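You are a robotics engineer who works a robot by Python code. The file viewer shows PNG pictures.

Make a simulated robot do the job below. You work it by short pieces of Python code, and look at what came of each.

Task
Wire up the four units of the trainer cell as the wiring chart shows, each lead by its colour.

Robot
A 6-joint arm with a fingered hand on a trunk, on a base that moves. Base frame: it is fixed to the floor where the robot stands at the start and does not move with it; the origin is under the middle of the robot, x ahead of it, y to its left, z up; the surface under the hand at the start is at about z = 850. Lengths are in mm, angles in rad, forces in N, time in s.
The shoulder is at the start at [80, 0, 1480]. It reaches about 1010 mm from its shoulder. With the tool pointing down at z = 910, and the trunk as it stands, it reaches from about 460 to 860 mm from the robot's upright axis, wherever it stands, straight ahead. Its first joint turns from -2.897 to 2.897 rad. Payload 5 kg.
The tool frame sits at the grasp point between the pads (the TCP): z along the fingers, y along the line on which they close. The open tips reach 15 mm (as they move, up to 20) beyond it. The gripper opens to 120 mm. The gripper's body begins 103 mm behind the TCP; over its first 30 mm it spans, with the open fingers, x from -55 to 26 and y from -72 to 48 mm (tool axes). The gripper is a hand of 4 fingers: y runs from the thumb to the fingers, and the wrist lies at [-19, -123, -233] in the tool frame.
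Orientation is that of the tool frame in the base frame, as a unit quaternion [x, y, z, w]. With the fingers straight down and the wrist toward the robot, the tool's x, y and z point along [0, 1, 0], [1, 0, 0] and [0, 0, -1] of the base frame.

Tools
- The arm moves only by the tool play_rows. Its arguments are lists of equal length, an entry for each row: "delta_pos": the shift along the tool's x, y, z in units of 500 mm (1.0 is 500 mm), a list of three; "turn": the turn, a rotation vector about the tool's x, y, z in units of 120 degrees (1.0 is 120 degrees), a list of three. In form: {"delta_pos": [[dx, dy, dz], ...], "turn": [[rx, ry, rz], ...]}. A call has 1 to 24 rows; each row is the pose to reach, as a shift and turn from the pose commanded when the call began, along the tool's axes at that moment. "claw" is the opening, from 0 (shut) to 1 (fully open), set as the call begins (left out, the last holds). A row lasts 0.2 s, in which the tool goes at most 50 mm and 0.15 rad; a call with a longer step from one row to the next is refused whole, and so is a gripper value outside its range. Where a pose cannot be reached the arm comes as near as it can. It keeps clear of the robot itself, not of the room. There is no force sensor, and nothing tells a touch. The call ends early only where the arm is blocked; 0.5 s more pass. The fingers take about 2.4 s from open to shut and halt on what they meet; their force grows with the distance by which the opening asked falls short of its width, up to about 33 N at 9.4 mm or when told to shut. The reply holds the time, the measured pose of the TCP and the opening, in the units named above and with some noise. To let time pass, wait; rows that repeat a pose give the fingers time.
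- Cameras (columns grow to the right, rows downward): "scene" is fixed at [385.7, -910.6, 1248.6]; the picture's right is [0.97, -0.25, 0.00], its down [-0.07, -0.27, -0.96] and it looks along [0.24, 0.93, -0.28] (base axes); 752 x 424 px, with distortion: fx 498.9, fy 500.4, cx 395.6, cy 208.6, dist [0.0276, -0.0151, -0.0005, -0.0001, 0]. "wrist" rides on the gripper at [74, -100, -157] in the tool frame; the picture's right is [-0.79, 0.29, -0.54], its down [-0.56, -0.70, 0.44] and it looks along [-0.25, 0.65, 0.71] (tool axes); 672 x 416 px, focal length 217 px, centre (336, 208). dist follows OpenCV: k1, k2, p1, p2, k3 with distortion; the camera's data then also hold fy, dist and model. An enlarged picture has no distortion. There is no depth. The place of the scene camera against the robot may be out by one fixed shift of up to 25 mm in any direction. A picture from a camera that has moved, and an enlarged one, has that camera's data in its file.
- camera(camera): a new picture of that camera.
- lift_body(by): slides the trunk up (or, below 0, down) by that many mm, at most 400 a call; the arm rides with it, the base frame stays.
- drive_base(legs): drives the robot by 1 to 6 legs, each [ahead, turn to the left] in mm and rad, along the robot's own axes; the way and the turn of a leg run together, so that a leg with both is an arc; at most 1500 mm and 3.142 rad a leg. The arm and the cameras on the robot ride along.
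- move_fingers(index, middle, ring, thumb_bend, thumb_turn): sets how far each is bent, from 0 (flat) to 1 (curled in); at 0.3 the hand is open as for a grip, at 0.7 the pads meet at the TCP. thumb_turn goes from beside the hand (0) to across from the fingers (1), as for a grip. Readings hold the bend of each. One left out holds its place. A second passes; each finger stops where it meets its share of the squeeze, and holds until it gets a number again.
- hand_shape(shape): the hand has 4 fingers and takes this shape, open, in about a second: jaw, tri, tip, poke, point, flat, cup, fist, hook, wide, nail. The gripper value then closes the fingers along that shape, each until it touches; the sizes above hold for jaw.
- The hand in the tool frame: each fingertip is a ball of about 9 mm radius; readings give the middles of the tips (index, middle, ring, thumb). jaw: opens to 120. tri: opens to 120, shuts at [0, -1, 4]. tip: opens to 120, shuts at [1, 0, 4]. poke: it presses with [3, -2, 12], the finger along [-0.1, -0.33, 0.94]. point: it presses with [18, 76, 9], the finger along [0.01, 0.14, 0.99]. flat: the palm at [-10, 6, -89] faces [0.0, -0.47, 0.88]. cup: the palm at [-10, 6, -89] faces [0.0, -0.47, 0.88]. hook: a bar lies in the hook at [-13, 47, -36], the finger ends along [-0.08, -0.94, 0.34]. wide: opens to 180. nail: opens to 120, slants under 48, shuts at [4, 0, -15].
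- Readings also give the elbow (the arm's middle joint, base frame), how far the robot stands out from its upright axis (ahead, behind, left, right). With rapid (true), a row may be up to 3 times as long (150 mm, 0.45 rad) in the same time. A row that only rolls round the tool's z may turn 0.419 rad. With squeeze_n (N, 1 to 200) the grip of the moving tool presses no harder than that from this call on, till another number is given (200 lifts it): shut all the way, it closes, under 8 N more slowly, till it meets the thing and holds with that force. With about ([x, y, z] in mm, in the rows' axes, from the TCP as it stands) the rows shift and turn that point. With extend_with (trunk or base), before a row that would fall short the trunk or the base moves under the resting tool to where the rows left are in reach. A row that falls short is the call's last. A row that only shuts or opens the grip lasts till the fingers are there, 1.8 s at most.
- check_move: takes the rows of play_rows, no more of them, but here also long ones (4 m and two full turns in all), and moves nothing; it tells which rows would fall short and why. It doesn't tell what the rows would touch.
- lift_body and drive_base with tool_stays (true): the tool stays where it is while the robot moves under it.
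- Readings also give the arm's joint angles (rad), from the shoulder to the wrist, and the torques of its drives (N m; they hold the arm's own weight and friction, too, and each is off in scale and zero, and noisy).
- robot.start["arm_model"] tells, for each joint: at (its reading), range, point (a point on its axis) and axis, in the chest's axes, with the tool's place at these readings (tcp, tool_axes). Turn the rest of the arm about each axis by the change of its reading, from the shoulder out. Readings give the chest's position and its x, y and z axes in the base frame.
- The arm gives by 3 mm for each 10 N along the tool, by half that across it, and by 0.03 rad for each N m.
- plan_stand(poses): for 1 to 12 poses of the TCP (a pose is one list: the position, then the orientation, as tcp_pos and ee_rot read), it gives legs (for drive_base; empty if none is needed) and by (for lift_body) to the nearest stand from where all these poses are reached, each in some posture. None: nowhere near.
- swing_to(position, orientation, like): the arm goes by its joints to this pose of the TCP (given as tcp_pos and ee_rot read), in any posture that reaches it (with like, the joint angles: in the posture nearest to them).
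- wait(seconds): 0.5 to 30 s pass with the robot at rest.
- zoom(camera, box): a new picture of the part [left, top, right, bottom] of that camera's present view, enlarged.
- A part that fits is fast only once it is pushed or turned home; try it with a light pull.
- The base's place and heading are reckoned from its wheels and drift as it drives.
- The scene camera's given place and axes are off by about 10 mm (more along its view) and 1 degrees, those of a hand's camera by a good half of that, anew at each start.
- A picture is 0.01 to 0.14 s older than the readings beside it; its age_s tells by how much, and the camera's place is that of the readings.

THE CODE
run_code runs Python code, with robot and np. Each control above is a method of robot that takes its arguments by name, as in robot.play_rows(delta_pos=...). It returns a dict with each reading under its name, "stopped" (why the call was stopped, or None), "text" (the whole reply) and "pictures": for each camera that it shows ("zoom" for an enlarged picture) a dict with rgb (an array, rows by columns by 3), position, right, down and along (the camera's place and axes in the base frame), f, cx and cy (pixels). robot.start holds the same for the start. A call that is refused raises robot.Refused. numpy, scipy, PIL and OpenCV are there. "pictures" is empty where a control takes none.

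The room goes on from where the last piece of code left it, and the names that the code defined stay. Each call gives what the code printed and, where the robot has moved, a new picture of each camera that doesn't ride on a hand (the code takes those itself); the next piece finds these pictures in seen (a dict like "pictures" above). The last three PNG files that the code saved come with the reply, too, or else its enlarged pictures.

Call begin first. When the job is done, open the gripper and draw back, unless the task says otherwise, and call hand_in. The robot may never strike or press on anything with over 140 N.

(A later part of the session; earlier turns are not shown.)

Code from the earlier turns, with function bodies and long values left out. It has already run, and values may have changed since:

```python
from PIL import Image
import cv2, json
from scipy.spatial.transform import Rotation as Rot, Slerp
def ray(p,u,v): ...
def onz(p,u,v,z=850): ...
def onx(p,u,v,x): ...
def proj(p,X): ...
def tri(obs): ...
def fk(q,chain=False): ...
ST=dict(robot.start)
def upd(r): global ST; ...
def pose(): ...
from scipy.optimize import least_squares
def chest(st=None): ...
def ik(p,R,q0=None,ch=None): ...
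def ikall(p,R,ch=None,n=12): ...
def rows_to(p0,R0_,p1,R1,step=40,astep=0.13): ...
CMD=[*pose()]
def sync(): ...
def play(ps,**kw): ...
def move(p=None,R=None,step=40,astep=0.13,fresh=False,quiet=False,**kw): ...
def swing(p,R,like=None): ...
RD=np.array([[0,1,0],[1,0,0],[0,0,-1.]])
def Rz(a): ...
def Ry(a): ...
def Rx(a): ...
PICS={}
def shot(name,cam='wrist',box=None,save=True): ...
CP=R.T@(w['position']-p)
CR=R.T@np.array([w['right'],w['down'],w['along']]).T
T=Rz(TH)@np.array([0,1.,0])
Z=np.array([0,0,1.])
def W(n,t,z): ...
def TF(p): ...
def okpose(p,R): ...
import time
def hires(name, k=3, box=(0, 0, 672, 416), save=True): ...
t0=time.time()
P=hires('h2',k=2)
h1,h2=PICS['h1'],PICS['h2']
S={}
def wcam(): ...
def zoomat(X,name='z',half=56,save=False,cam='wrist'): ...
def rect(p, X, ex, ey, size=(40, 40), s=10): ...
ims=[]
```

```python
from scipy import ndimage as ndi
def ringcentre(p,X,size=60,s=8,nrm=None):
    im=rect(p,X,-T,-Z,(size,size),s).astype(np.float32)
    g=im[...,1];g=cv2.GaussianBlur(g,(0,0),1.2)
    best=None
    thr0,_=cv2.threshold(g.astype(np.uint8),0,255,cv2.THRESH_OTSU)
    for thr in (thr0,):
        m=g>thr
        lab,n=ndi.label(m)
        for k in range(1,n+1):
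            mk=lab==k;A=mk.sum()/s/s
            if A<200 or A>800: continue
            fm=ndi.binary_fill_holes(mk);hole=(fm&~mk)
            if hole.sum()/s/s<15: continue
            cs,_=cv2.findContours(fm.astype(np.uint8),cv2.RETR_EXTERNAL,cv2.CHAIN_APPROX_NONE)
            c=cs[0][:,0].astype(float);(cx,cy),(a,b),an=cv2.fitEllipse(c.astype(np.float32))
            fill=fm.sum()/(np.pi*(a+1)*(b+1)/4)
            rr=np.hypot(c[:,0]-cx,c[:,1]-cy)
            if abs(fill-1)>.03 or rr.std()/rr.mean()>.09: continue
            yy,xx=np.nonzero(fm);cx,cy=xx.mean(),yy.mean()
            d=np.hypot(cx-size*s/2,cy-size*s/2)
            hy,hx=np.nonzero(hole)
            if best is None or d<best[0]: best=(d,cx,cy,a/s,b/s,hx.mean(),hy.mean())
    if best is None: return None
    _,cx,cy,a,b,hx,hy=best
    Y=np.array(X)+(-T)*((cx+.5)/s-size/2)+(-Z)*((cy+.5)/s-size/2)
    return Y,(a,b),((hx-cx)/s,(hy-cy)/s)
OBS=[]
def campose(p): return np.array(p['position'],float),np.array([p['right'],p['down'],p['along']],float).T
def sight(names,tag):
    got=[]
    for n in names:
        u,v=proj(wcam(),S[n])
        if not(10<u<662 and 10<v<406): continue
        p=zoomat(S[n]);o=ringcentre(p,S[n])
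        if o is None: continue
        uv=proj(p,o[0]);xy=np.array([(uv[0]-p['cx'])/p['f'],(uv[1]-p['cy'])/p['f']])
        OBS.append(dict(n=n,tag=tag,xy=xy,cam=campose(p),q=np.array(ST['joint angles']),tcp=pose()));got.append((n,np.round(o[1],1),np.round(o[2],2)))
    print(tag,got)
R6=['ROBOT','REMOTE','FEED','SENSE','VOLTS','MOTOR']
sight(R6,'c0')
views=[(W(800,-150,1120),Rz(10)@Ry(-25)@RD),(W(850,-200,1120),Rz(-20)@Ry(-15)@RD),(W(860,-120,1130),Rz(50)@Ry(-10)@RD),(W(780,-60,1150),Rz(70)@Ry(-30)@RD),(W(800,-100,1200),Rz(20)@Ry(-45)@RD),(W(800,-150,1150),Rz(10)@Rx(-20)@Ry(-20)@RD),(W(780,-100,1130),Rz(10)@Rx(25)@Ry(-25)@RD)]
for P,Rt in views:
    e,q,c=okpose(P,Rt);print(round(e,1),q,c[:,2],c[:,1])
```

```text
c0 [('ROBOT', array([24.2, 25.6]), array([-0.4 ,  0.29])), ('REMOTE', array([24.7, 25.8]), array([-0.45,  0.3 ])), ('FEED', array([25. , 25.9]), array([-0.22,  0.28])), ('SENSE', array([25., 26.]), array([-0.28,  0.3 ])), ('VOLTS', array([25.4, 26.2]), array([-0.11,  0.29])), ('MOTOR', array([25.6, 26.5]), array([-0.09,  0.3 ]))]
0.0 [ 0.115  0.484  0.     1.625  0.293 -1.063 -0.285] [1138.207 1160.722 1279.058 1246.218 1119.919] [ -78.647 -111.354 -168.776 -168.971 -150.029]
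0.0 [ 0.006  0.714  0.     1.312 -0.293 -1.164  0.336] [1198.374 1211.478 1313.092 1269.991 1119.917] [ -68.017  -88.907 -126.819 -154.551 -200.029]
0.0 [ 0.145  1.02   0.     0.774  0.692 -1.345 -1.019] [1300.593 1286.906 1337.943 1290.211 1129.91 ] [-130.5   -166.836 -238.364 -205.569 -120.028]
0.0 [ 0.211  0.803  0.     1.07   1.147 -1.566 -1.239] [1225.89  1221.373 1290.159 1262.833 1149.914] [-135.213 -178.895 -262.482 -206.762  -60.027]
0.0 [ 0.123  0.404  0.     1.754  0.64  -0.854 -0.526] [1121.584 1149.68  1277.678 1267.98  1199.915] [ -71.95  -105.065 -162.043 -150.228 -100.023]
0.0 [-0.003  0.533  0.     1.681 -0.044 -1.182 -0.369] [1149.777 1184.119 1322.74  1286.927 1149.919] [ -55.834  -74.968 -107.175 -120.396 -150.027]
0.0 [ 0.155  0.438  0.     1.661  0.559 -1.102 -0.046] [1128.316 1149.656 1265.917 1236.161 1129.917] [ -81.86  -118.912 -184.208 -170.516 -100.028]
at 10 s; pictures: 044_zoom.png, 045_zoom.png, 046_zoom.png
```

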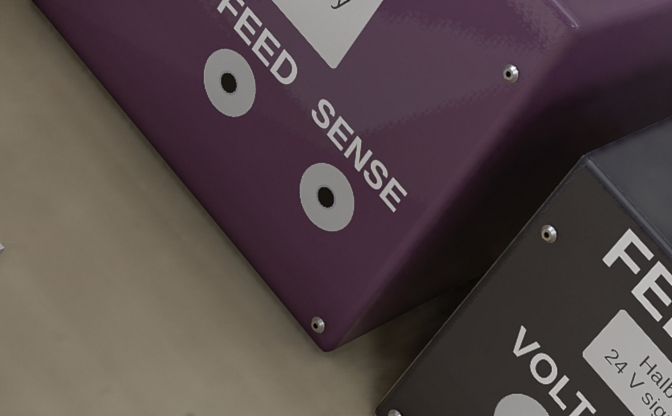

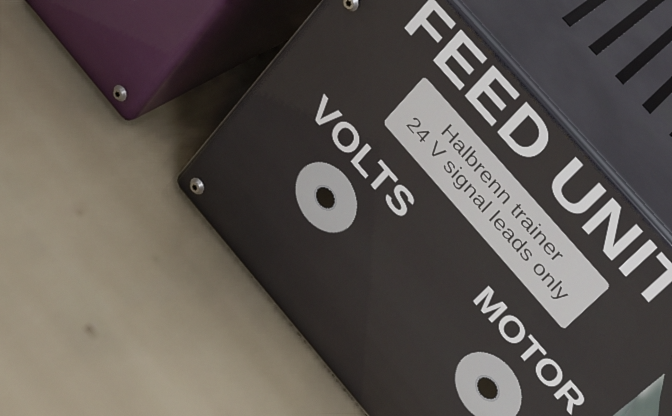

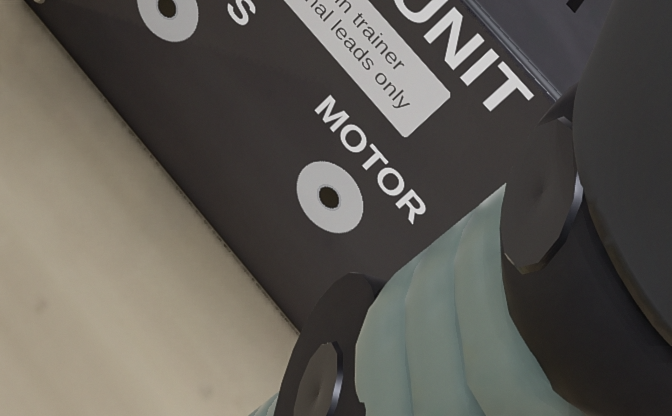

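```python
for i,(P,Rt) in enumerate(views):
    move(P,Rt);upd(robot.wait(seconds=0.5))
    sight(R6,'c%d'%(i+1));shot('c%d'%(i+1),save=False)
Image.fromarray(np.vstack([np.hstack([PICS['c%d'%i]['rgb'] for i in r]) for r in ((1,2),(3,4),(5,6))])).save('r.png')
```

```text
at [ 815.    -6.3 1120.7] err [ 1.081 -0.338  0.7  ] ang 0.005 q [0.117, 0.482, 0.0, 1.634, 0.297, -1.068, -0.286] w 119.9
c1 [('ROBOT', array([24.2, 25.6]), array([-0.43,  0.29])), ('REMOTE', array([24.7, 25.8]), array([-0.5 ,  0.29])), ('FEED', array([25.1, 26. ]), array([-0.3,  0.3])), ('SENSE', array([25.1, 26.1]), array([-0.32,  0.31])), ('VOLTS', array([25.4, 26.2]), array([-0.12,  0.33])), ('MOTOR', array([25.7, 26.6]), array([-0.11,  0.31]))]
at [ 873.   -47.6 1121.3] err [ 1.017 -1.283  1.3  ] ang 0.001 q [0.007, 0.714, 0.0, 1.316, -0.29, -1.166, 0.33] w 119.9
c2 []
at [ 866.9   34.8 1129.1] err [-0.758  0.611 -0.9  ] ang 0.001 q [0.145, 1.014, 0.0, 0.785, 0.693, -1.349, -1.016] w 119.9
c3 [('ROBOT', array([24.1, 26.1]), array([-0.67,  0.48])), ('REMOTE', array([24.7, 26.4]), array([-0.71,  0.5 ])), ('FEED', array([25.1, 26.5]), array([-0.46,  0.49])), ('SENSE', array([25.1, 26.7]), array([-0.51,  0.5 ])), ('VOLTS', array([25.5, 26.9]), array([-0.26,  0.51])), ('MOTOR', array([25.9, 27.3]), array([-0.17,  0.52]))]
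at [ 779.1   78.8 1150.3] err [ 0.802 -0.274  0.3  ] ang 0.006 q [0.211, 0.803, 0.0, 1.073, 1.147, -1.567, -1.241] w 119.9
c4 [('ROBOT', array([23.9, 25.4]), array([-0.49,  0.32])), ('REMOTE', array([24.4, 25.6]), array([-0.56,  0.36])), ('FEED', array([24.7, 25.7]), array([-0.35,  0.31])), ('SENSE', array([24.6, 25.7]), array([-0.39,  0.31])), ('MOTOR', array([25.2, 26.1]), array([-0.2 ,  0.31]))]
at [ 806.4   42.5 1201.7] err [ 1.335 -0.748  1.7  ] ang 0.004 q [0.122, 0.405, 0.0, 1.759, 0.632, -0.857, -0.518] w 119.9
c5 [('ROBOT', array([24.2, 25.4]), array([-0.37,  0.27])), ('REMOTE', array([24.6, 25.7]), array([-0.45,  0.3 ])), ('FEED', array([25. , 25.8]), array([-0.24,  0.29])), ('SENSE', array([25. , 25.8]), array([-0.28,  0.27])), ('VOLTS', array([25.3, 26. ]), array([-0.09,  0.3 ])), ('MOTOR', array([25.5, 26.3]), array([-0.08,  0.29]))]
at [ 814.2   -6.7 1150.1] err [ 0.281 -0.738  0.1  ] ang 0.003 q [-0.003, 0.534, 0.0, 1.684, -0.045, -1.189, -0.367] w 119.9
c6 [('REMOTE', array([24.5, 25.7]), array([-0.46,  0.32])), ('FEED', array([24.9, 26. ]), array([-0.26,  0.31])), ('SENSE', array([24.9, 26. ]), array([-0.3 ,  0.32])), ('VOLTS', array([25.3, 26.3]), array([-0.08,  0.35])), ('MOTOR', array([25.7, 26.8]), array([-0.07,  0.34]))]
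at [ 787.3   37.8 1132.1] err [ 1.919 -1.907  2.1  ] ang 0.002 q [0.157, 0.443, 0.0, 1.662, 0.56, -1.108, -0.044] w 119.9
c7 [('ROBOT', array([22.7, 26.3]), array([-1.15,  0.31])), ('REMOTE', array([24.5, 26.1]), array([-0.63,  0.32])), ('FEED', array([25.2, 26.1]), array([-0.31,  0.33])), ('SENSE', array([25.2, 26.2]), array([-0.37,  0.34])), ('VOLTS', array([25.5, 26.2]), array([-0.1 ,  0.35])), ('MOTOR', array([25.7, 26.5]), array([-0.12,  0.34]))]
at 25 s; pictures: scene, r.png
```

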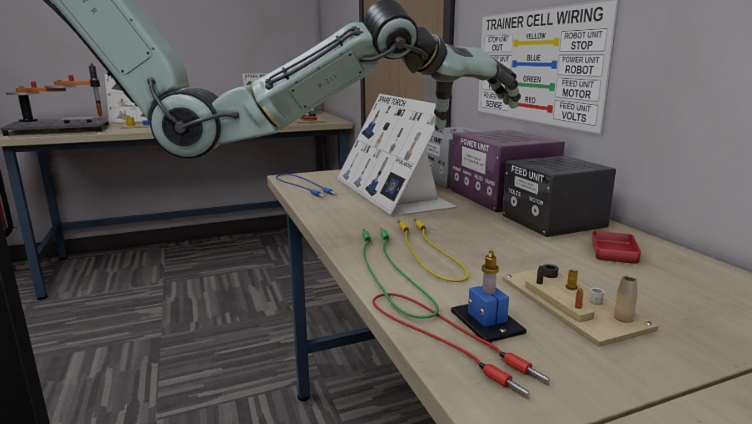

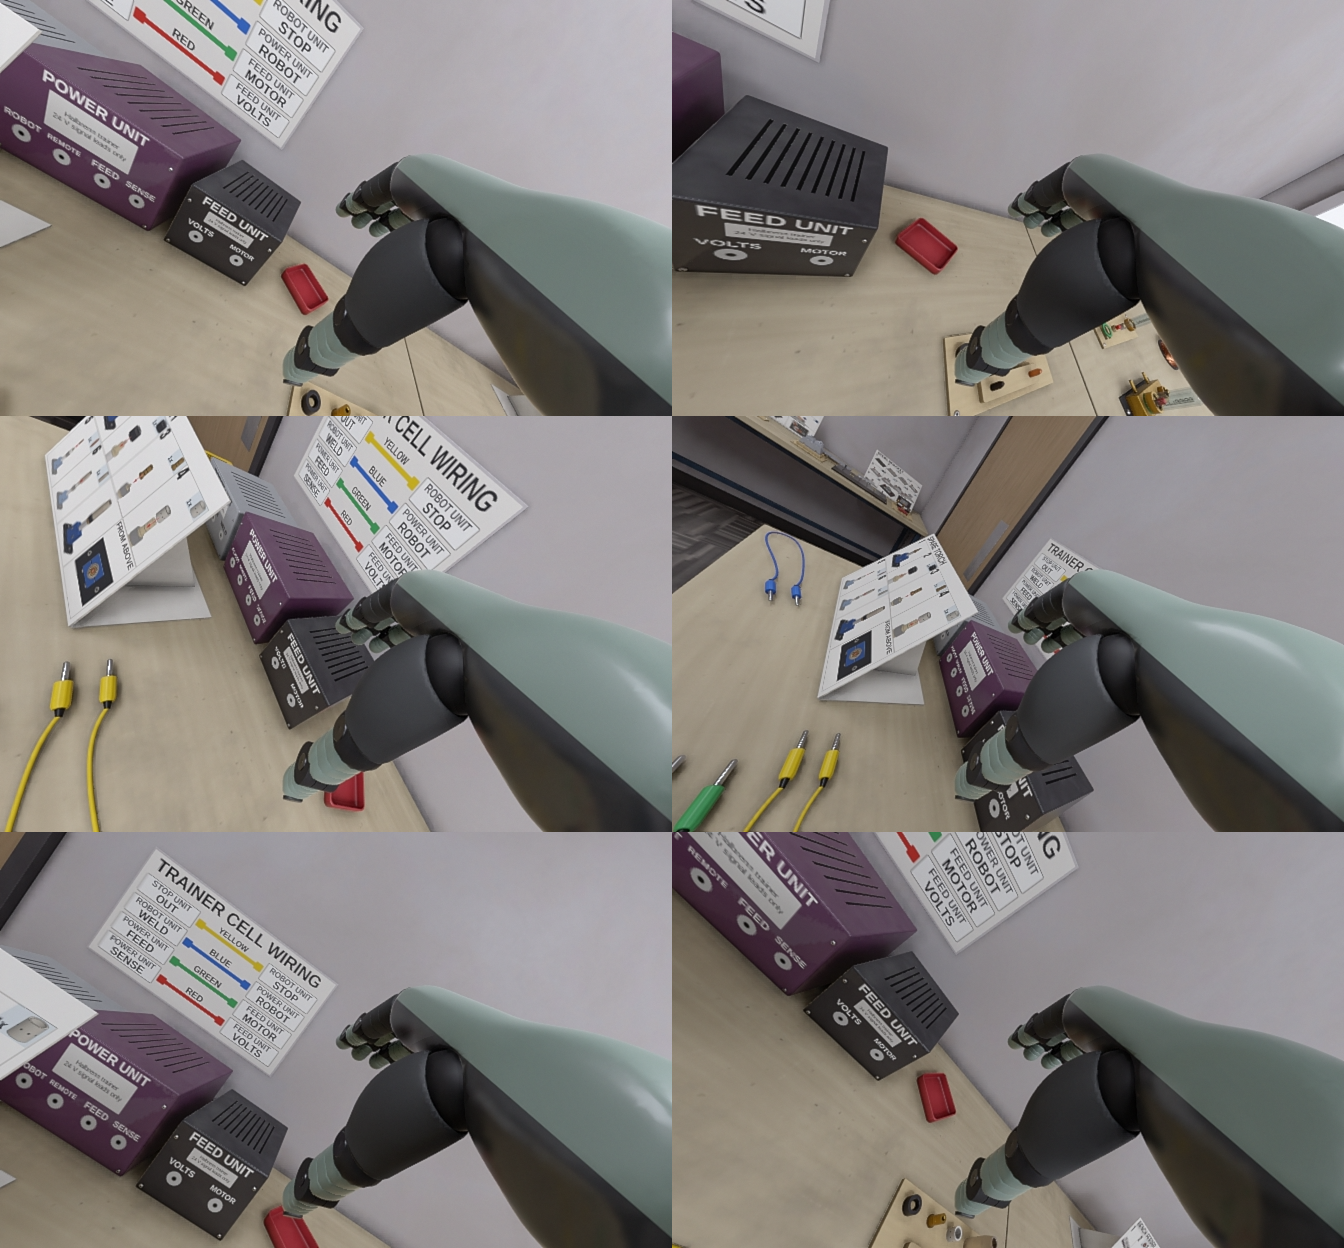

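```python
def ba(obs,names,fitf=False,sp=0.5,sa=0.001,verbose=True):
    tags=sorted(set(o['tag'] for o in obs))
    def unpack(x):
        return x[:3],x[3:6],x[6],{n:x[7+3*i:10+3*i] for i,n in enumerate(names)},{t:x[7+3*len(names)+6*i:13+3*len(names)+6*i] for i,t in enumerate(tags)}
    def f(x,raw=False):
        dp,dr,df,P,E=unpack(x);res=[]
        for o in obs:
            c,Rc=o['cam'];e=E[o['tag']]
            c2=c+Rc@dp+e[:3];R2=Rc@Rot.from_rotvec(dr).as_matrix()@Rot.from_rotvec(e[3:]).as_matrix()
            X=R2.T@(P[o['n']]-c2);res+=list((X[:2]/X[2]*(1+df)-o['xy'])/0.0004)
        if raw: return np.array(res)
        for t in tags: res+=list(E[t][:3]/sp)+list(E[t][3:]/sa)
        res+=list(dp/6)+list(dr/0.012)+[df/(0.02 if fitf else 1e-5)]
        return np.array(res)
    x0=np.r_[np.zeros(7),np.concatenate([S[n] for n in names]),np.zeros(6*len(tags))]
    s=least_squares(f,x0,loss='soft_l1',x_scale='jac')
    dp,dr,df,P,E=unpack(s.x)
    if verbose:
        sd=np.sqrt(np.diag(np.linalg.inv(s.jac.T@s.jac)))
        print('dp',dp,sd[:3],'dr',dr*1000,sd[3:6]*1000,'df',df,sd[6],'rms',f(s.x,True).std(),'cost',s.cost)
        for i,n in enumerate(names): print(n,TF(P[n]),sd[7+3*i:10+3*i])
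        for t in tags: print(t,E[t][:3],E[t][3:]*1000)
    return dp,dr,df,P
OBS=[o for o in OBS if not(o['tag']=='c7' and o['n'] in('ROBOT','REMOTE'))]
o1=ba(OBS,R6);o2=ba(OBS,R6,True)
for o in OBS[::6]:
    p,R=o['tcp'];c,Rc=o['cam'];print(R.T@(c-p),Rot.from_matrix(CR.T@R.T@Rc).as_rotvec()*1000)
```

```text
dp [ 2.853 -6.965 11.201] [1.107 0.995 1.081] dr [14.311  7.936 -7.409] [2.098 2.21  2.265] df -4.182485655796895e-09 9.99993181630161e-06 rms 0.11223739028679254 cost 5.146354846308428
ROBOT [973.184 262.675 903.21 ] [2.209 3.338 2.59 ]
REMOTE [972.302 208.66  902.794] [2.097 2.765 2.509]
FEED [971.474 149.885 902.214] [1.999 2.226 2.442]
SENSE [970.673  95.619 901.714] [1.927 1.789 2.406]
VOLTS [969.03   -8.197 900.881] [1.875 1.111 2.419]
MOTOR [967.628 -87.781 900.395] [1.854 0.806 2.446]
c0 [-0.357 -0.04   0.142] [ 0.162 -0.622 -0.413]
c1 [-0.012 -0.042 -0.258] [-0.651  0.088  0.275]
c3 [ 0.012 -0.037 -0.017] [-0.099  0.023 -0.064]
c4 [-0.087  0.03   0.175] [0.389 0.083 0.132]
c5 [ 0.079 -0.193 -0.006] [ 0.071  0.074 -0.73 ]
c6 [0.19  0.159 0.197] [0.267 0.245 0.498]
c7 [ 0.124  0.121 -0.262] [-0.144  0.07   0.15 ]
dp [ 2.876 -6.931 11.328] [1.127 1.041 1.572] dr [14.402  7.958 -7.37 ] [2.251 2.216 2.295] df -0.00029490729719694074 0.002656121427382543 rms 0.11490163428145363 cost 5.140185538939865
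ROBOT [973.146 262.587 903.306] [2.215 3.435 2.728]
REMOTE [972.269 208.587 902.883] [2.101 2.845 2.632]
FEED [971.452 149.832 902.291] [1.999 2.278 2.536]
SENSE [970.658  95.578 901.782] [1.926 1.826 2.481]
VOLTS [969.016  -8.222 900.947] [1.874 1.135 2.488]
MOTOR [967.602 -87.792 900.472] [1.864 0.818 2.54 ]
c0 [-0.343 -0.037  0.135] [ 0.153 -0.603 -0.413]
c1 [-0.015 -0.045 -0.249] [-0.626  0.071  0.277]
c3 [ 0.015 -0.027 -0.032] [-0.117  0.022 -0.066]
c4 [-0.09   0.018  0.184] [0.379 0.106 0.143]
c5 [ 0.076 -0.192 -0.01 ] [ 0.062  0.071 -0.728]
c6 [0.18  0.153 0.208] [0.281 0.237 0.492]
c7 [ 0.132  0.128 -0.259] [-0.126  0.063  0.143]
[  74.109  -98.9   -156.722] [-0.523  1.782  1.379]
[  75.482 -100.434 -157.268] [-0.302  2.03   0.428]
[  74.763  -98.792 -156.615] [-1.327  0.191  1.045]
[  72.956  -99.006 -156.509] [-0.871 -2.071  4.371]
[  75.377 -100.479 -156.483] [-1.496 -1.069  1.847]
[  75.746  -99.243 -156.359] [-2.433  1.477  1.94 ]
[  74.851 -100.786 -156.918] [-0.152 -0.071 -1.175]
at 25 s; pictures: none, as the robot has not moved
```

```python
o1=ba(OBS,R6,sp=0.05,sa=0.0001);o2=ba(OBS,R6,True,sp=0.05,sa=0.0001)
for k in range(4):
    r=robot.camera(camera='wrist');print(r['pictures']['wrist']['position'],r['pictures']['wrist']['along']*1000,r.get('tcp_pos'))
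for k in range(4):
    r=upd(robot.wait(seconds=.5));w=robot.camera(camera='wrist')['pictures']['wrist'];print(r['tcp_pos'],r['ee_rot'],r['joint angles'],w['position'],w['along']*1000)
```

```text
dp [ 3.427 -6.867 12.03 ] [0.455 0.485 0.296] dr [14.671  6.57  -8.169] [0.779 1.039 0.775] df -1.5658475962381287e-07 1.0001617535955695e-05 rms 0.6896867804364767 cost 39.41620168157589
ROBOT [972.724 262.008 903.662] [0.608 0.895 0.696]
REMOTE [971.835 207.994 903.324] [0.583 0.73  0.692]
FEED [971.031 149.276 902.832] [0.569 0.575 0.695]
SENSE [970.203  95.062 902.472] [0.559 0.452 0.697]
VOLTS [968.571  -8.51  901.841] [0.595 0.266 0.739]
MOTOR [967.09  -87.804 901.595] [0.57  0.193 0.752]
c0 [-0.101  0.008 -0.017] [-0.013 -0.309 -0.   ]
c1 [-0.001 -0.012 -0.031] [-0.059  0.013 -0.02 ]
c3 [-0.014 -0.012 -0.013] [-0.03  -0.027 -0.003]
c4 [0.002 0.008 0.019] [0.042 0.026 0.005]
c5 [ 0.022 -0.102 -0.011] [-0.031  0.065 -0.223]
c6 [0.073 0.06  0.495] [0.153 0.064 0.511]
c7 [-0.004  0.014 -0.002] [ 0.    -0.026  0.01 ]
dp [ 3.668 -6.542 13.113] [0.446 0.481 0.546] dr [15.738  6.33  -8.028] [0.887 0.971 0.737] df -0.003495366950056191 0.0015334310264887485 rms 0.6385215657738544 cost 36.698733501309945
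ROBOT [971.986 261.447 904.468] [0.632 0.885 0.743]
REMOTE [971.217 207.595 904.029] [0.605 0.725 0.732]
FEED [970.622 149.101 903.328] [0.581 0.564 0.708]
SENSE [969.989  95.02  902.767] [0.555 0.439 0.687]
VOLTS [968.479  -8.518 902.039] [0.58  0.26  0.712]
MOTOR [966.953 -87.801 901.882] [0.614 0.197 0.775]
c0 [-0.077  0.007 -0.022] [-0.021 -0.229 -0.005]
c1 [-0.005 -0.007 -0.018] [-0.034 -0.    -0.012]
c3 [-0.01  -0.022 -0.029] [-0.077 -0.024 -0.018]
c4 [0.001 0.012 0.027] [0.065 0.04  0.014]
c5 [ 0.015 -0.077 -0.015] [-0.042  0.054 -0.14 ]
c6 [0.056 0.054 0.66 ] [0.165 0.057 0.209]
c7 [0.003 0.014 0.002] [ 0.013 -0.019  0.011]
[ 627.8   36.2 1254.1] [ 892.4   84.2 -443.3] None
[ 627.8   36.2 1254.1] [ 892.4   84.2 -443.3] None
[ 627.8   36.2 1254.1] [ 892.4   84.2 -443.3] None
[ 627.8   36.2 1254.1] [ 892.4   84.2 -443.3] None
[787.5, 38.1, 1132.0] [0.649, 0.7, 0.297, -0.026] [0.157, 0.443, 0.0, 1.662, 0.559, -1.11, -0.044] [ 627.8   36.3 1254.1] [ 892.4   84.1 -443.2]
[787.5, 38.1, 1132.0] [0.648, 0.701, 0.297, -0.025] [0.157, 0.443, 0.0, 1.662, 0.559, -1.11, -0.044] [ 627.8   36.4 1254.1] [ 892.4   84.  -443.3]
[787.5, 38.1, 1131.9] [0.648, 0.701, 0.297, -0.025] [0.157, 0.443, 0.0, 1.662, 0.559, -1.11, -0.044] [ 627.8   36.4 1254.1] [ 892.4   84.  -443.3]
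[787.5, 38.1, 1131.9] [0.648, 0.701, 0.297, -0.025] [0.157, 0.443, 0.0, 1.662, 0.559, -1.11, -0.044] [ 627.8   36.4 1254.1] [ 892.4   84.  -443.3]
at 27 s; pictures: scene
```

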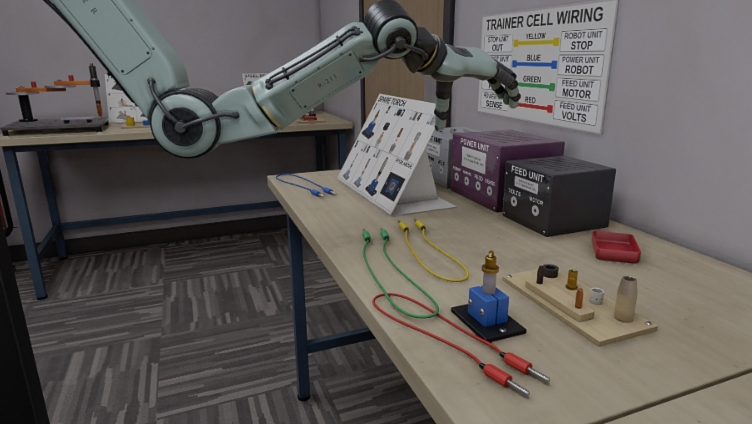

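```python
DP,DR,_,PP=ba(OBS,R6,sp=0.2,sa=0.0003,verbose=True)
for n in R6:S[n]=PP[n].copy()
d=S['ROBOT']-S['MOTOR'];TH=np.degrees(np.arctan2(-d[0],d[1]));print(TH)
N=Rz(TH)@np.array([1.,0,0]);T=Rz(TH)@np.array([0,1.,0])
# nominal mount from the mean
cs=[];rs=[]
for o in OBS:
    p,R=o['tcp'];c,Rc=o['cam'];cs.append(R.T@(c-p));rs.append(Rot.from_matrix(R.T@Rc))
CPn=np.array([74.3,-99.8,-156.8]);CRn=Rot.concatenate(rs).mean().as_matrix();print(np.mean(cs,0),CRn)
def corr(p):
    if 'raw' not in p: p['raw']=campose(p)
    c,Rc=p['raw'];U,_,Vt=np.linalg.svd(Rc);Rc=U@Vt
    Rt=Rc@CRn.T;p['tool']=(c-Rt@CPn,Rt)
    R2=Rc@Rot.from_rotvec(DR).as_matrix()
    p['position']=c+Rc@DP;p['right'],p['down'],p['along']=R2.T
    return p
CP=CPn+CRn@DP;CR=CRn@Rot.from_rotvec(DR).as_matrix();print(CP,CR)
for k,p in PICS.items():
    if p['rgb'].shape[1]!=752: corr(p)
def shot(name,cam='wrist',box=None,save=True):
    r=robot.camera(camera=cam) if box is None else robot.zoom(camera=cam,box=[float(b) for b in box])
    p=r['pictures'][cam if box is None else 'zoom'];p['tcp']=pose();PICS[name]=p
    if cam=='wrist': corr(p)
    if save: Image.fromarray(p['rgb']).save(name+'.png')
    return p
_h=hires
def hires(*a,**k): return corr(_h(*a,**k))
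for n,s,w in [('sFR',(204,559),(36,621)),('sTR',(548,385),(472,267)),('sBR',(461,564),(380,502)),('y1',(162,641),(76,715)),('y2',(240,645),(191,670)),('legBR',(451,497),(319,443)),('powTR',(665,563),(571,428)),('powBR',(528,637),(489,533))]:
    X,e=tri([(h1,*s),(h2,*w)]);S[n]=X;print(n,TF(X),np.round(e,2))
a=PICS['a1'];b=PICS['a2']
for n,s,w in [('signFR',(186,343),(152,392)),('signFL',(142,192),(151,197)),('signTL',(230,128),(238,138)),('tableC',(15,143),(37,138)),('bl1tip',(95,264),(80,287)),('bl2tip',(121,256),(110,278))]:
    X,e=tri([(a,*s),(b,*w)]);print(n,TF(X),np.round(e,2))
for n in R6: print(n,TF(S[n]))
def onn(p,u,v,n):
    o,d=ray(p,u,v);return o+d*(n-o@N)/(d@N)
nf=S['ROBOT']@N
for n,(u,v) in dict(OUT=(262,100),STOP=(275,177),SPARE=(285,234),WELD=(295,295),ROBOT=(310,384)).items():
    X=onn(PICS['z1'],u,v,nf);print(n,TF(X))
    if n!='ROBOT':S[n]=X
```

```text
dp [ 3.075 -6.973 11.585] [0.604 0.62  0.508] dr [14.565  7.458 -7.824] [1.174 1.261 1.283] df -6.189043274514875e-08 1.0000135215893464e-05 rms 0.29254333440508623 cost 12.824898572554801
ROBOT [972.754 262.061 903.74 ] [1.078 1.538 1.212]
REMOTE [971.908 208.136 903.33 ] [1.018 1.264 1.195]
FEED [971.115 149.46  902.767] [0.974 1.007 1.183]
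SENSE [970.33   95.275 902.3  ] [0.939 0.799 1.177]
VOLTS [968.729  -8.361 901.517] [0.938 0.482 1.226]
MOTOR [967.263 -87.78  901.178] [0.886 0.355 1.224]
c0 [-0.363 -0.009  0.021] [ 0.027 -0.289 -0.107]
c1 [ 0.006 -0.025 -0.2  ] [-0.254  0.061  0.079]
c3 [-0.032 -0.066 -0.037] [-0.073 -0.029 -0.013]
c4 [-0.03   0.041  0.117] [0.159 0.048 0.043]
c5 [ 0.082 -0.201 -0.043] [-0.005  0.051 -0.451]
c6 [0.27  0.206 0.356] [0.187 0.127 0.307]
c7 [-0.006  0.057 -0.083] [-0.051 -0.033  0.026]
9.300858301143997
[  74.771  -99.632 -156.698] [[-0.79  -0.559 -0.252]
 [ 0.287 -0.701  0.653]
 [-0.542  0.443  0.714]]
[  72.847  -86.465 -153.286] [[-0.784 -0.569 -0.25 ]
 [ 0.288 -0.689  0.665]
 [-0.551  0.449  0.703]]
sFR [713.965 153.473 857.205] [0.69 0.69]
sTR [ 864.358  158.492 1111.917] [0.22 0.22]
sBR [903.464 158.223 854.017] [0.94 0.94]
y1 [709.985  94.232 858.519] [0.14 0.14]
y2 [749.4    88.713 858.218] [0.19 0.19]
legBR [891.365 238.144 856.685] [1.77 1.77]
powTR [1140.073  140.146  911.447] [1.37 1.37]
powBR [964.308  76.301 865.459] [0.2 0.2]
signFR [715.591 156.781 856.859] [0.46 0.46]
signFL [704.554 571.662 856.809] [0.51 0.51]
signTL [ 852.961  574.474 1118.956] [1.19 1.19]
tableC [507.903 717.56  850.56 ] [0.21 0.21]
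bl1tip [604.812 372.991 860.384] [1.99 1.99]
bl2tip [643.987 382.546 859.436] [1.97 1.97]
ROBOT [968.522 277.293 903.74 ]
REMOTE [968.522 223.362 903.33 ]
FEED [968.65  164.681 902.767]
SENSE [968.716 110.49  902.3  ]
VOLTS [968.741   6.842 901.517]
MOTOR [968.522 -72.591 901.178]
OUT [968.522 612.522 920.629]
STOP [968.522 510.352 918.732]
SPARE [968.522 440.847 918.483]
WELD [968.522 372.682 916.383]
ROBOT [968.522 281.581 914.615]
at 27 s; pictures: none, as the robot has not moved
```

```python
move(W(660,-100,1320),Rz(TH)@Ry(-20)@RD)
P=hires('h3',k=2,save=False)
r=upd(robot.drive_base(legs=[[0,np.radians(TH)-0.003],[140,0]]));print(r['text']);sync()
P=hires('h4',k=2)
```

```text
at [ 669.1    5.6 1321.9] err [ 1.615 -2.383  1.9  ] ang 0.004 q [0.108, 0.653, 0.0, 2.229, 0.237, -1.897, -0.073] w 119.9
clock: 31.3
tcp_pos: [795.2, 132.6, 1323.0]
ee_rot: [0.577, 0.798, 0.14, 0.102]
grip_width: 119.9
shape: jaw
bend: [0.3, 0.3, 0.3, 0.3, 0.97]
fingertips: [[7.4, 68.6, 3.9], [-14.5, 68.9, 5.2], [-35.8, 69.5, 0.4], [0.6, -69.5, 2.0]]
joint angles: [0.11, 0.656, 0.0, 2.229, 0.237, -1.901, -0.073]
joint torques: [-1.28, 17.36, 0.63, 4.51, -0.13, 1.62, 0.49]
elbow: [496.9, 49.1, 1183.2]
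trunk travel left (down, up): [-759.0, 81.0]
robot x, y, heading: [136.2, 26.8, 0.158]
stands out: [751.0, 296.0, 338.0, 338.0]
chest position: [134.3, 21.3, 1480.0]
chest axes: [[0.9876, 0.1568, 0.0021], [-0.1568, 0.9876, 0.0002], [-0.0021, -0.0005, 1.0]]
at 31 s; pictures: scene, h4.png
```

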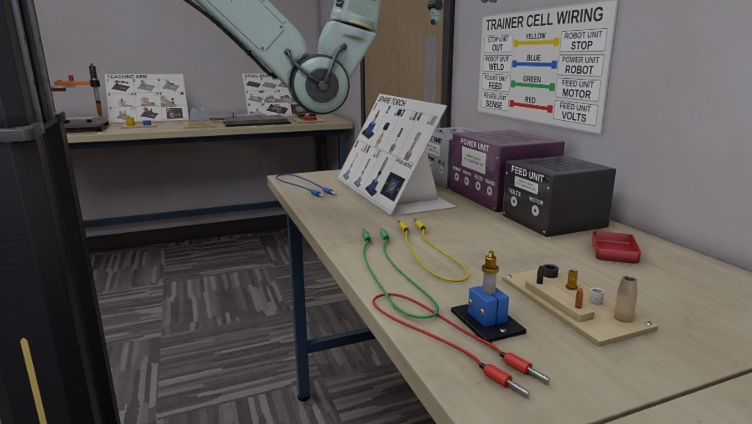

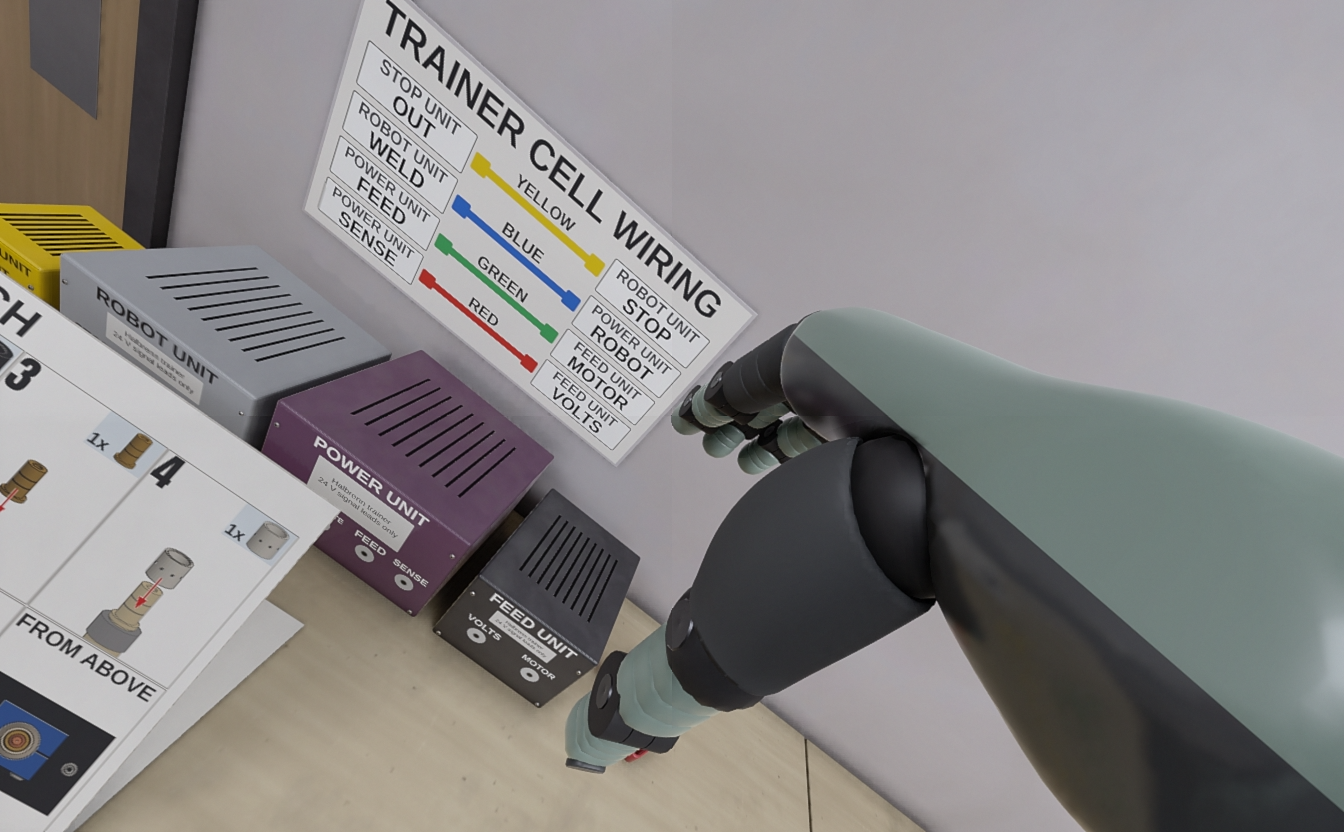

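```python
upd(robot.wait(seconds=1))
for n in ['FEED','SENSE','VOLTS','MOTOR']:
    p=zoomat(S[n]);o=ringcentre(p,S[n]);print(n,None if o is None else TF(o[0]-S[n]))
def grip(w,**kw):
    r=play([(CMD[0].copy(),CMD[1].copy())],claw=float(np.clip(w/120,0,1)),**kw);return r
sync()
ims=[]
for sh in ['tri','tip','nail','jaw']:
    upd(robot.hand_shape(shape=sh))
    for w in (120,60,40,30,20,0):
        grip(w);upd(robot.wait(seconds=.7));print(sh,w,ST['grip_width'],ST['bend'],ST['fingertips'])
        if w==20:
            ims.append(np.hstack([shot('x',save=False)['rgb'],shot('x',cam='scene',box=[330,0,530,113],save=False)['rgb'][:416]]))
Image.fromarray(np.vstack(ims)).save('r.png')
```

```text
FEED [-0.    -0.3    5.176]
SENSE [-0.    -0.283  4.887]
VOLTS [-0.    -0.252  4.407]
MOTOR [ 0.    -0.178  4.18 ]
tri 120 118.6 [0.31, 0.3, 0.95, 0.3, 0.97] [[10.4, 67.4, 3.9], [-11.2, 69.4, 5.0], [-33.6, -8.7, -64.0], [0.6, -69.5, 2.0]]
tri 60 60.7 [0.5, 0.5, 0.95, 0.5, 1.0] [[10.7, 39.4, 5.5], [-10.7, 39.0, 4.7], [-33.6, -8.7, -64.0], [-0.1, -40.7, 4.0]]
tri 40 38.9 [0.57, 0.57, 0.95, 0.57, 1.0] [[11.8, 28.6, 5.4], [-11.2, 29.2, 3.7], [-32.7, -7.6, -65.4], [0.1, -29.4, 3.7]]
tri 30 30.8 [0.6, 0.6, 0.95, 0.6, 1.0] [[10.9, 23.7, 3.8], [-11.2, 24.4, 4.6], [-32.7, -7.6, -65.4], [0.1, -24.9, 2.3]]
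tri 20 21.3 [0.64, 0.64, 0.95, 0.63, 1.0] [[10.3, 17.5, 3.9], [-11.1, 18.6, 4.6], [-32.7, -7.6, -65.4], [0.7, -19.9, 2.6]]
tri 0 0.0 [0.71, 0.71, 1.0, 0.73, 1.0] [[13.1, 4.8, 4.0], [-11.0, 3.2, 4.2], [-33.3, -7.2, -73.1], [0.9, -2.0, 1.6]]
tip 120 115.1 [0.3, 0.93, 0.95, 0.33, 0.97] [[1.3, 67.7, 3.1], [-10.9, -4.4, -54.0], [-33.2, -8.7, -65.6], [-0.8, -70.2, 2.5]]
tip 60 57.9 [0.5, 0.93, 0.95, 0.51, 1.0] [[0.7, 39.1, 5.2], [-11.2, -4.6, -56.2], [-33.0, -8.1, -64.7], [0.5, -40.0, 3.9]]
tip 40 39.4 [0.56, 0.93, 0.95, 0.57, 1.0] [[-0.3, 28.4, 5.1], [-11.0, -4.4, -55.1], [-33.1, -8.4, -65.6], [0.1, -30.3, 2.6]]
tip 30 28.8 [0.59, 0.93, 0.95, 0.61, 1.0] [[1.6, 23.9, 5.3], [-12.5, -4.8, -56.5], [-32.8, -8.3, -65.4], [-0.9, -25.4, 4.5]]
tip 20 21.1 [0.63, 0.93, 0.95, 0.63, 1.0] [[0.6, 18.7, 5.5], [-11.0, -4.1, -54.6], [-33.3, -8.2, -65.7], [-0.2, -19.3, 3.1]]
tip 0 0.1 [0.68, 0.94, 0.96, 0.7, 1.0] [[3.5, 7.0, 4.7], [-11.1, -5.1, -57.1], [-33.5, -8.2, -67.2], [-0.9, -8.0, 3.9]]
nail 120 114.3 [0.3, 0.93, 0.95, 0.33, 0.97] [[0.0, 67.9, 3.1], [-10.5, -4.7, -56.1], [-33.1, -9.4, -65.1], [-0.1, -70.5, 1.8]]
nail 60 59.5 [0.54, 0.93, 0.95, 0.41, 1.0] [[-0.2, 39.1, -6.3], [-11.5, -5.1, -55.2], [-33.0, -7.9, -65.3], [-0.9, -39.7, -5.8]]
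nail 40 39.6 [0.68, 0.93, 0.95, 0.48, 1.0] [[2.8, 29.2, -14.0], [-11.5, -5.1, -55.2], [-33.0, -7.9, -65.3], [3.4, -30.3, -16.4]]
nail 30 30.3 [0.71, 0.93, 0.95, 0.48, 1.0] [[3.9, 24.3, -14.8], [-11.7, -3.6, -54.5], [-32.6, -8.3, -65.4], [3.3, -24.9, -15.9]]
nail 20 19.6 [0.72, 0.93, 0.95, 0.48, 1.0] [[3.9, 19.6, -13.4], [-11.9, -4.2, -54.6], [-32.6, -8.3, -65.4], [2.5, -19.7, -17.2]]
nail 0 0.3 [0.76, 0.98, 1.0, 0.53, 1.0] [[6.2, 4.6, -15.4], [-11.9, -4.0, -65.0], [-33.3, -7.3, -73.4], [3.5, -9.3, -16.5]]
jaw 120 113.3 [0.32, 0.3, 0.3, 0.34, 0.97] [[7.1, 63.1, 5.5], [-13.7, 68.6, 4.6], [-35.7, 69.3, 0.8], [-0.7, -69.5, 1.9]]
jaw 60 59.9 [0.5, 0.5, 0.5, 0.5, 1.0] [[7.8, 38.1, 5.1], [-14.0, 39.0, 4.5], [-36.5, 40.2, 0.0], [0.2, -40.1, 1.9]]
jaw 40 40.9 [0.57, 0.57, 0.57, 0.56, 1.0] [[7.8, 28.7, 4.9], [-13.5, 28.9, 4.5], [-36.0, 30.4, 0.4], [-0.2, -31.0, 3.4]]
jaw 30 31.0 [0.6, 0.6, 0.6, 0.6, 1.0] [[7.5, 23.9, 4.1], [-14.5, 24.5, 4.4], [-35.0, 25.2, 0.1], [-0.4, -24.9, 2.9]]
jaw 20 20.4 [0.63, 0.63, 0.63, 0.63, 1.0] [[7.7, 19.2, 5.1], [-13.4, 19.3, 4.4], [-36.0, 19.5, 0.3], [0.4, -19.4, 2.7]]
jaw 0 0.2 [0.7, 0.72, 0.71, 0.73, 1.0] [[9.1, 4.5, 4.4], [-14.2, 3.4, 3.2], [-34.9, 5.8, -0.2], [-0.8, -2.5, 0.4]]
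at 85 s; pictures: scene, r.png
```

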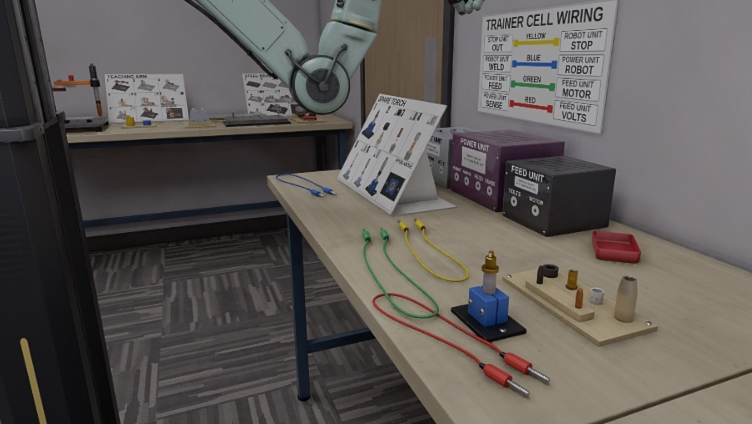

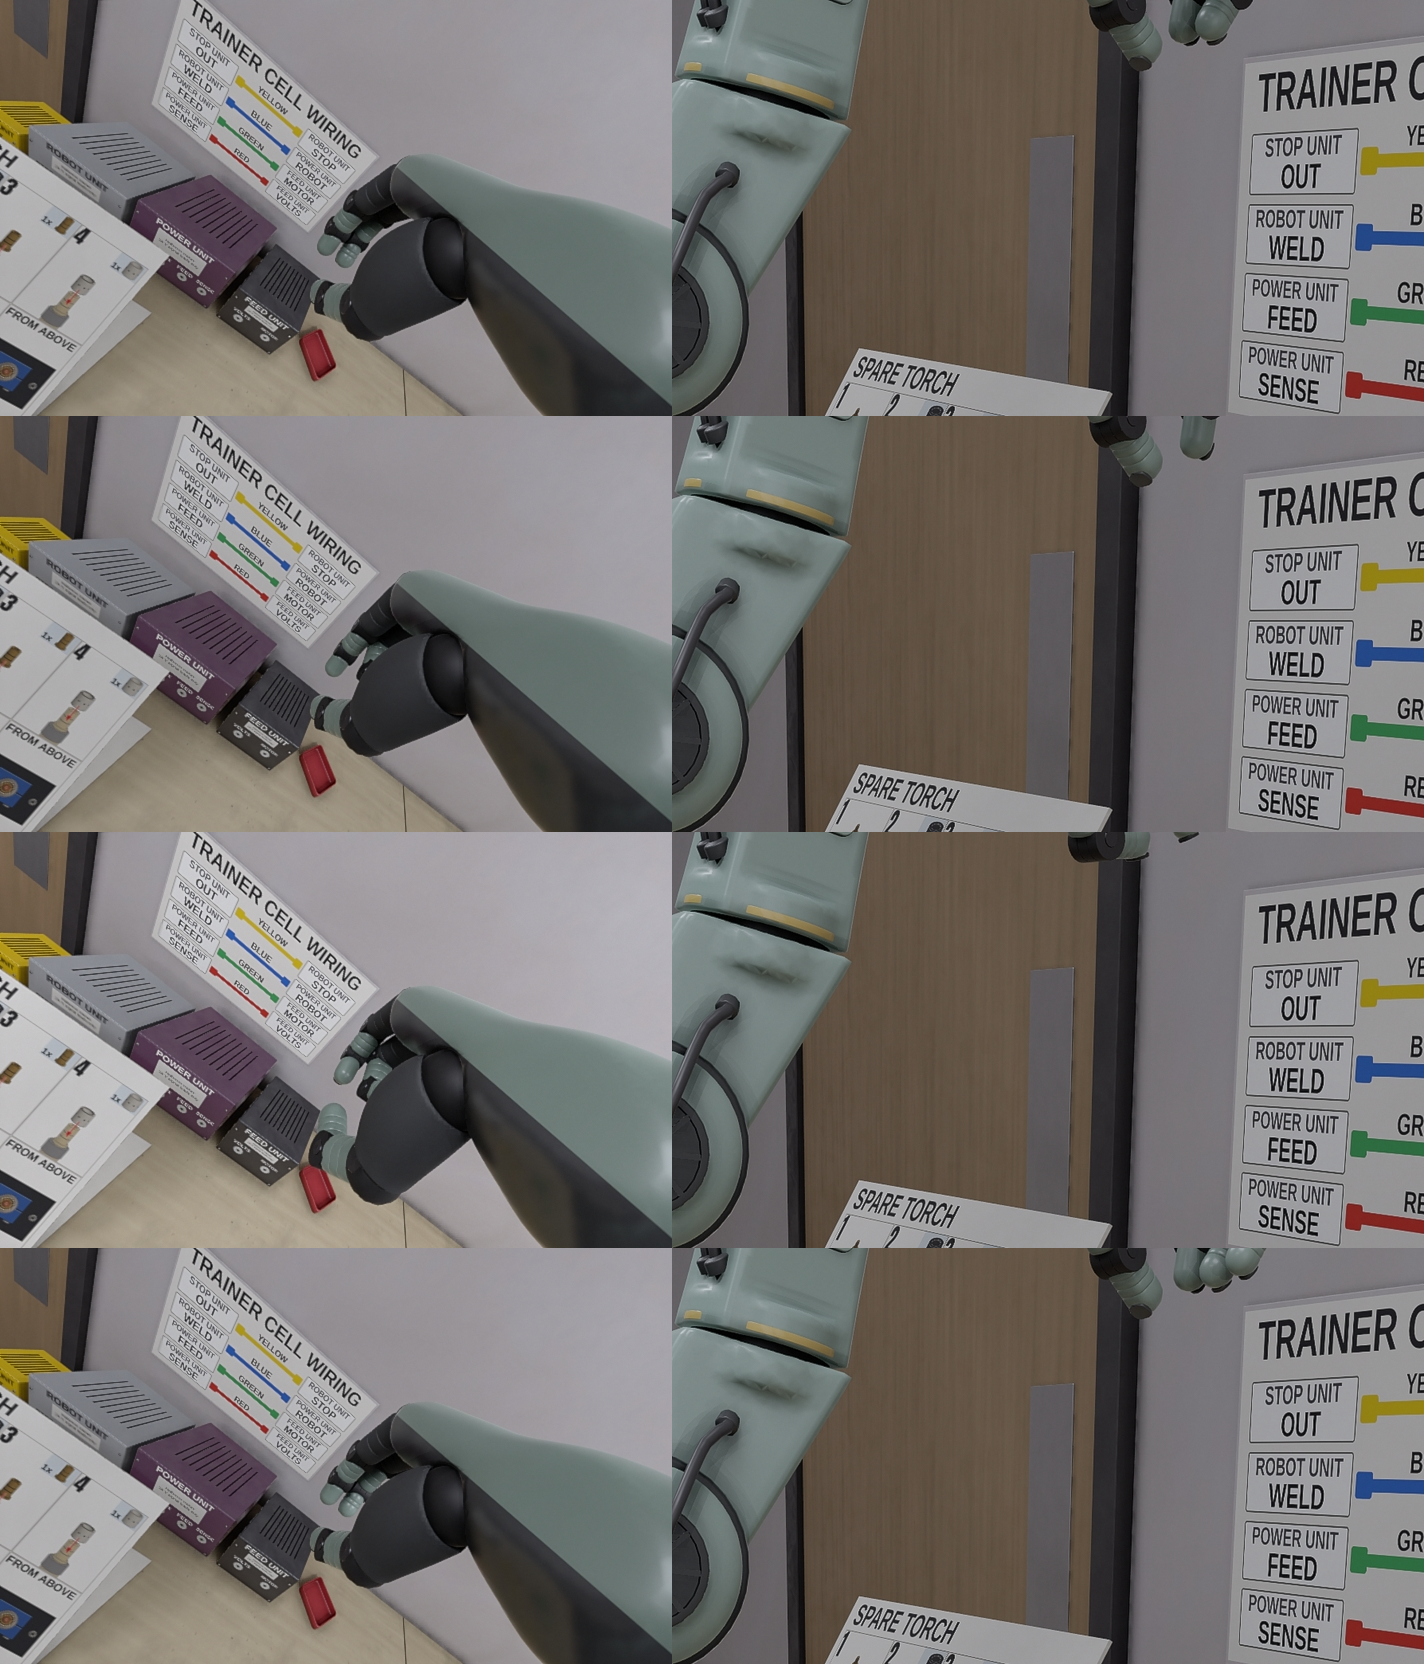

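```python
RT=Rz(TH)
for tilt in (29.4,20,10):
  for roll in (0,30,60):
    Rt=RT@Ry(tilt)@Rx(roll)@RD
    for h in (0,60):
        e,q,c=okpose(W(856,185,1093)-Rt[:,2]*h,Rt);print(tilt,roll,h,round(e,1),q,c[0],c[2])
```

```text
29.4 0 0 0.0 [-0.258  0.883  0.     1.112 -0.035 -1.866  0.241] [ 556.237   18.676 1251.728] [ 880.386   49.926 1356.35 ]
29.4 0 60 0.0 [-0.248  1.026  0.     0.974 -0.033 -1.871  0.231] [ 585.543   17.56  1302.339] [ 909.469   45.306 1408.626]
29.4 30 0 0.0 [-0.089  0.741  0.     1.285  0.401 -1.771  0.508] [ 521.253  -35.931 1206.054] [ 842.677  -59.367 1320.659]
29.4 30 60 0.0 [-0.04   0.849  0.     1.211  0.417 -1.82   0.481] [ 547.37   -54.224 1240.343] [ 863.156  -92.995 1365.932]
29.4 60 0 0.0 [ 0.039  0.555  0.     1.382  0.784 -1.523  0.704] [ 461.11   -63.274 1154.665] [ 785.637 -129.404 1240.148]
29.4 60 60 0.0 [ 0.125  0.623  0.     1.34   0.816 -1.598  0.667] [ 476.611  -89.973 1172.197] [ 792.024 -183.029 1266.287]
20 0 0 0.0 [-0.276  0.769  0.     1.335 -0.081 -1.817  0.24 ] [ 527.511   21.324 1214.523] [ 837.822   56.688 1353.99 ]
20 0 60 0.0 [-0.267  0.885  0.     1.279 -0.08  -1.876  0.227] [ 556.379   21.694 1252.387] [ 858.083   53.47  1410.373]
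20 30 0 0.0 [-0.095  0.645  0.     1.453  0.38  -1.687  0.471] [ 493.606  -32.445 1178.105] [ 806.135  -53.56  1315.496]
20 30 60 0.0 [-0.043  0.737  0.     1.433  0.405 -1.771  0.458] [ 518.636  -49.901 1204.663] [ 818.974  -85.975 1364.326]
20 60 0 0.0 [ 0.041  0.489  0.     1.461  0.802 -1.416  0.596] [ 439.361  -59.259 1138.989] [ 762.681 -125.752 1228.661]
20 60 60 0.0 [ 0.131  0.546  0.     1.448  0.84  -1.507  0.572] [ 452.805  -84.546 1152.519] [ 764.657 -178.678 1256.854]
10 0 0 0.0 [-0.296  0.657  0.     1.522 -0.132 -1.724  0.241] [ 495.288   23.453 1181.385] [ 793.613   63.711 1343.791]
10 0 60 0.0 [-0.291  0.756  0.     1.526 -0.133 -1.825  0.223] [ 523.45    25.678 1210.477] [ 803.897   62.078 1402.88 ]
10 30 0 0.0 [-0.101  0.545  0.     1.596  0.36  -1.568  0.421] [ 462.48   -28.828 1152.288] [ 768.736  -47.617 1303.451]
10 30 60 0.0 [-0.046  0.622  0.     1.625  0.392 -1.682  0.418] [ 485.638  -45.078 1172.062] [ 772.935  -78.66  1354.624]
10 60 0 0.0 [ 0.042  0.423  0.     1.52   0.84  -1.292  0.461] [ 416.882  -55.025 1124.944] [ 740.644 -122.246 1212.451]
10 60 60 0.0 [ 0.138  0.469  0.     1.535  0.88  -1.398  0.45 ] [ 427.389  -78.426 1134.574] [ 737.633 -174.38  1241.997]
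at 85 s; pictures: none, as the robot has not moved
```

```python
upd(robot.hand_shape(shape='tri'));grip(60)
Rs=RT@Ry(29.4)@RD
Ps=W(857,215,1093)
move(W(860,150,1260),RT@Ry(10)@RD)
move(Ps-Rs[:,2]*70,Rs);upd(robot.wait(seconds=.5))
p=hires('s1',k=2,box=(0,0,672,416))
shot('z',cam='scene',box=[380,50,510,140])
```

```text
at [ 814.1  213.5 1289.5] err [-10.351 -73.52   29.5  ] ang 0.259 q [-0.11, 0.775, 0.0, 1.957, -0.017, -2.011, 0.023] w 59.7
at [ 850.5  291.2 1194.3] err [  5.603 -65.034  40.315] ang 0.262 q [-0.206, 0.899, 0.0, 1.388, -0.042, -1.904, 0.108] w 59.7
at 91 s; pictures: scene, s1.png, z.png
```

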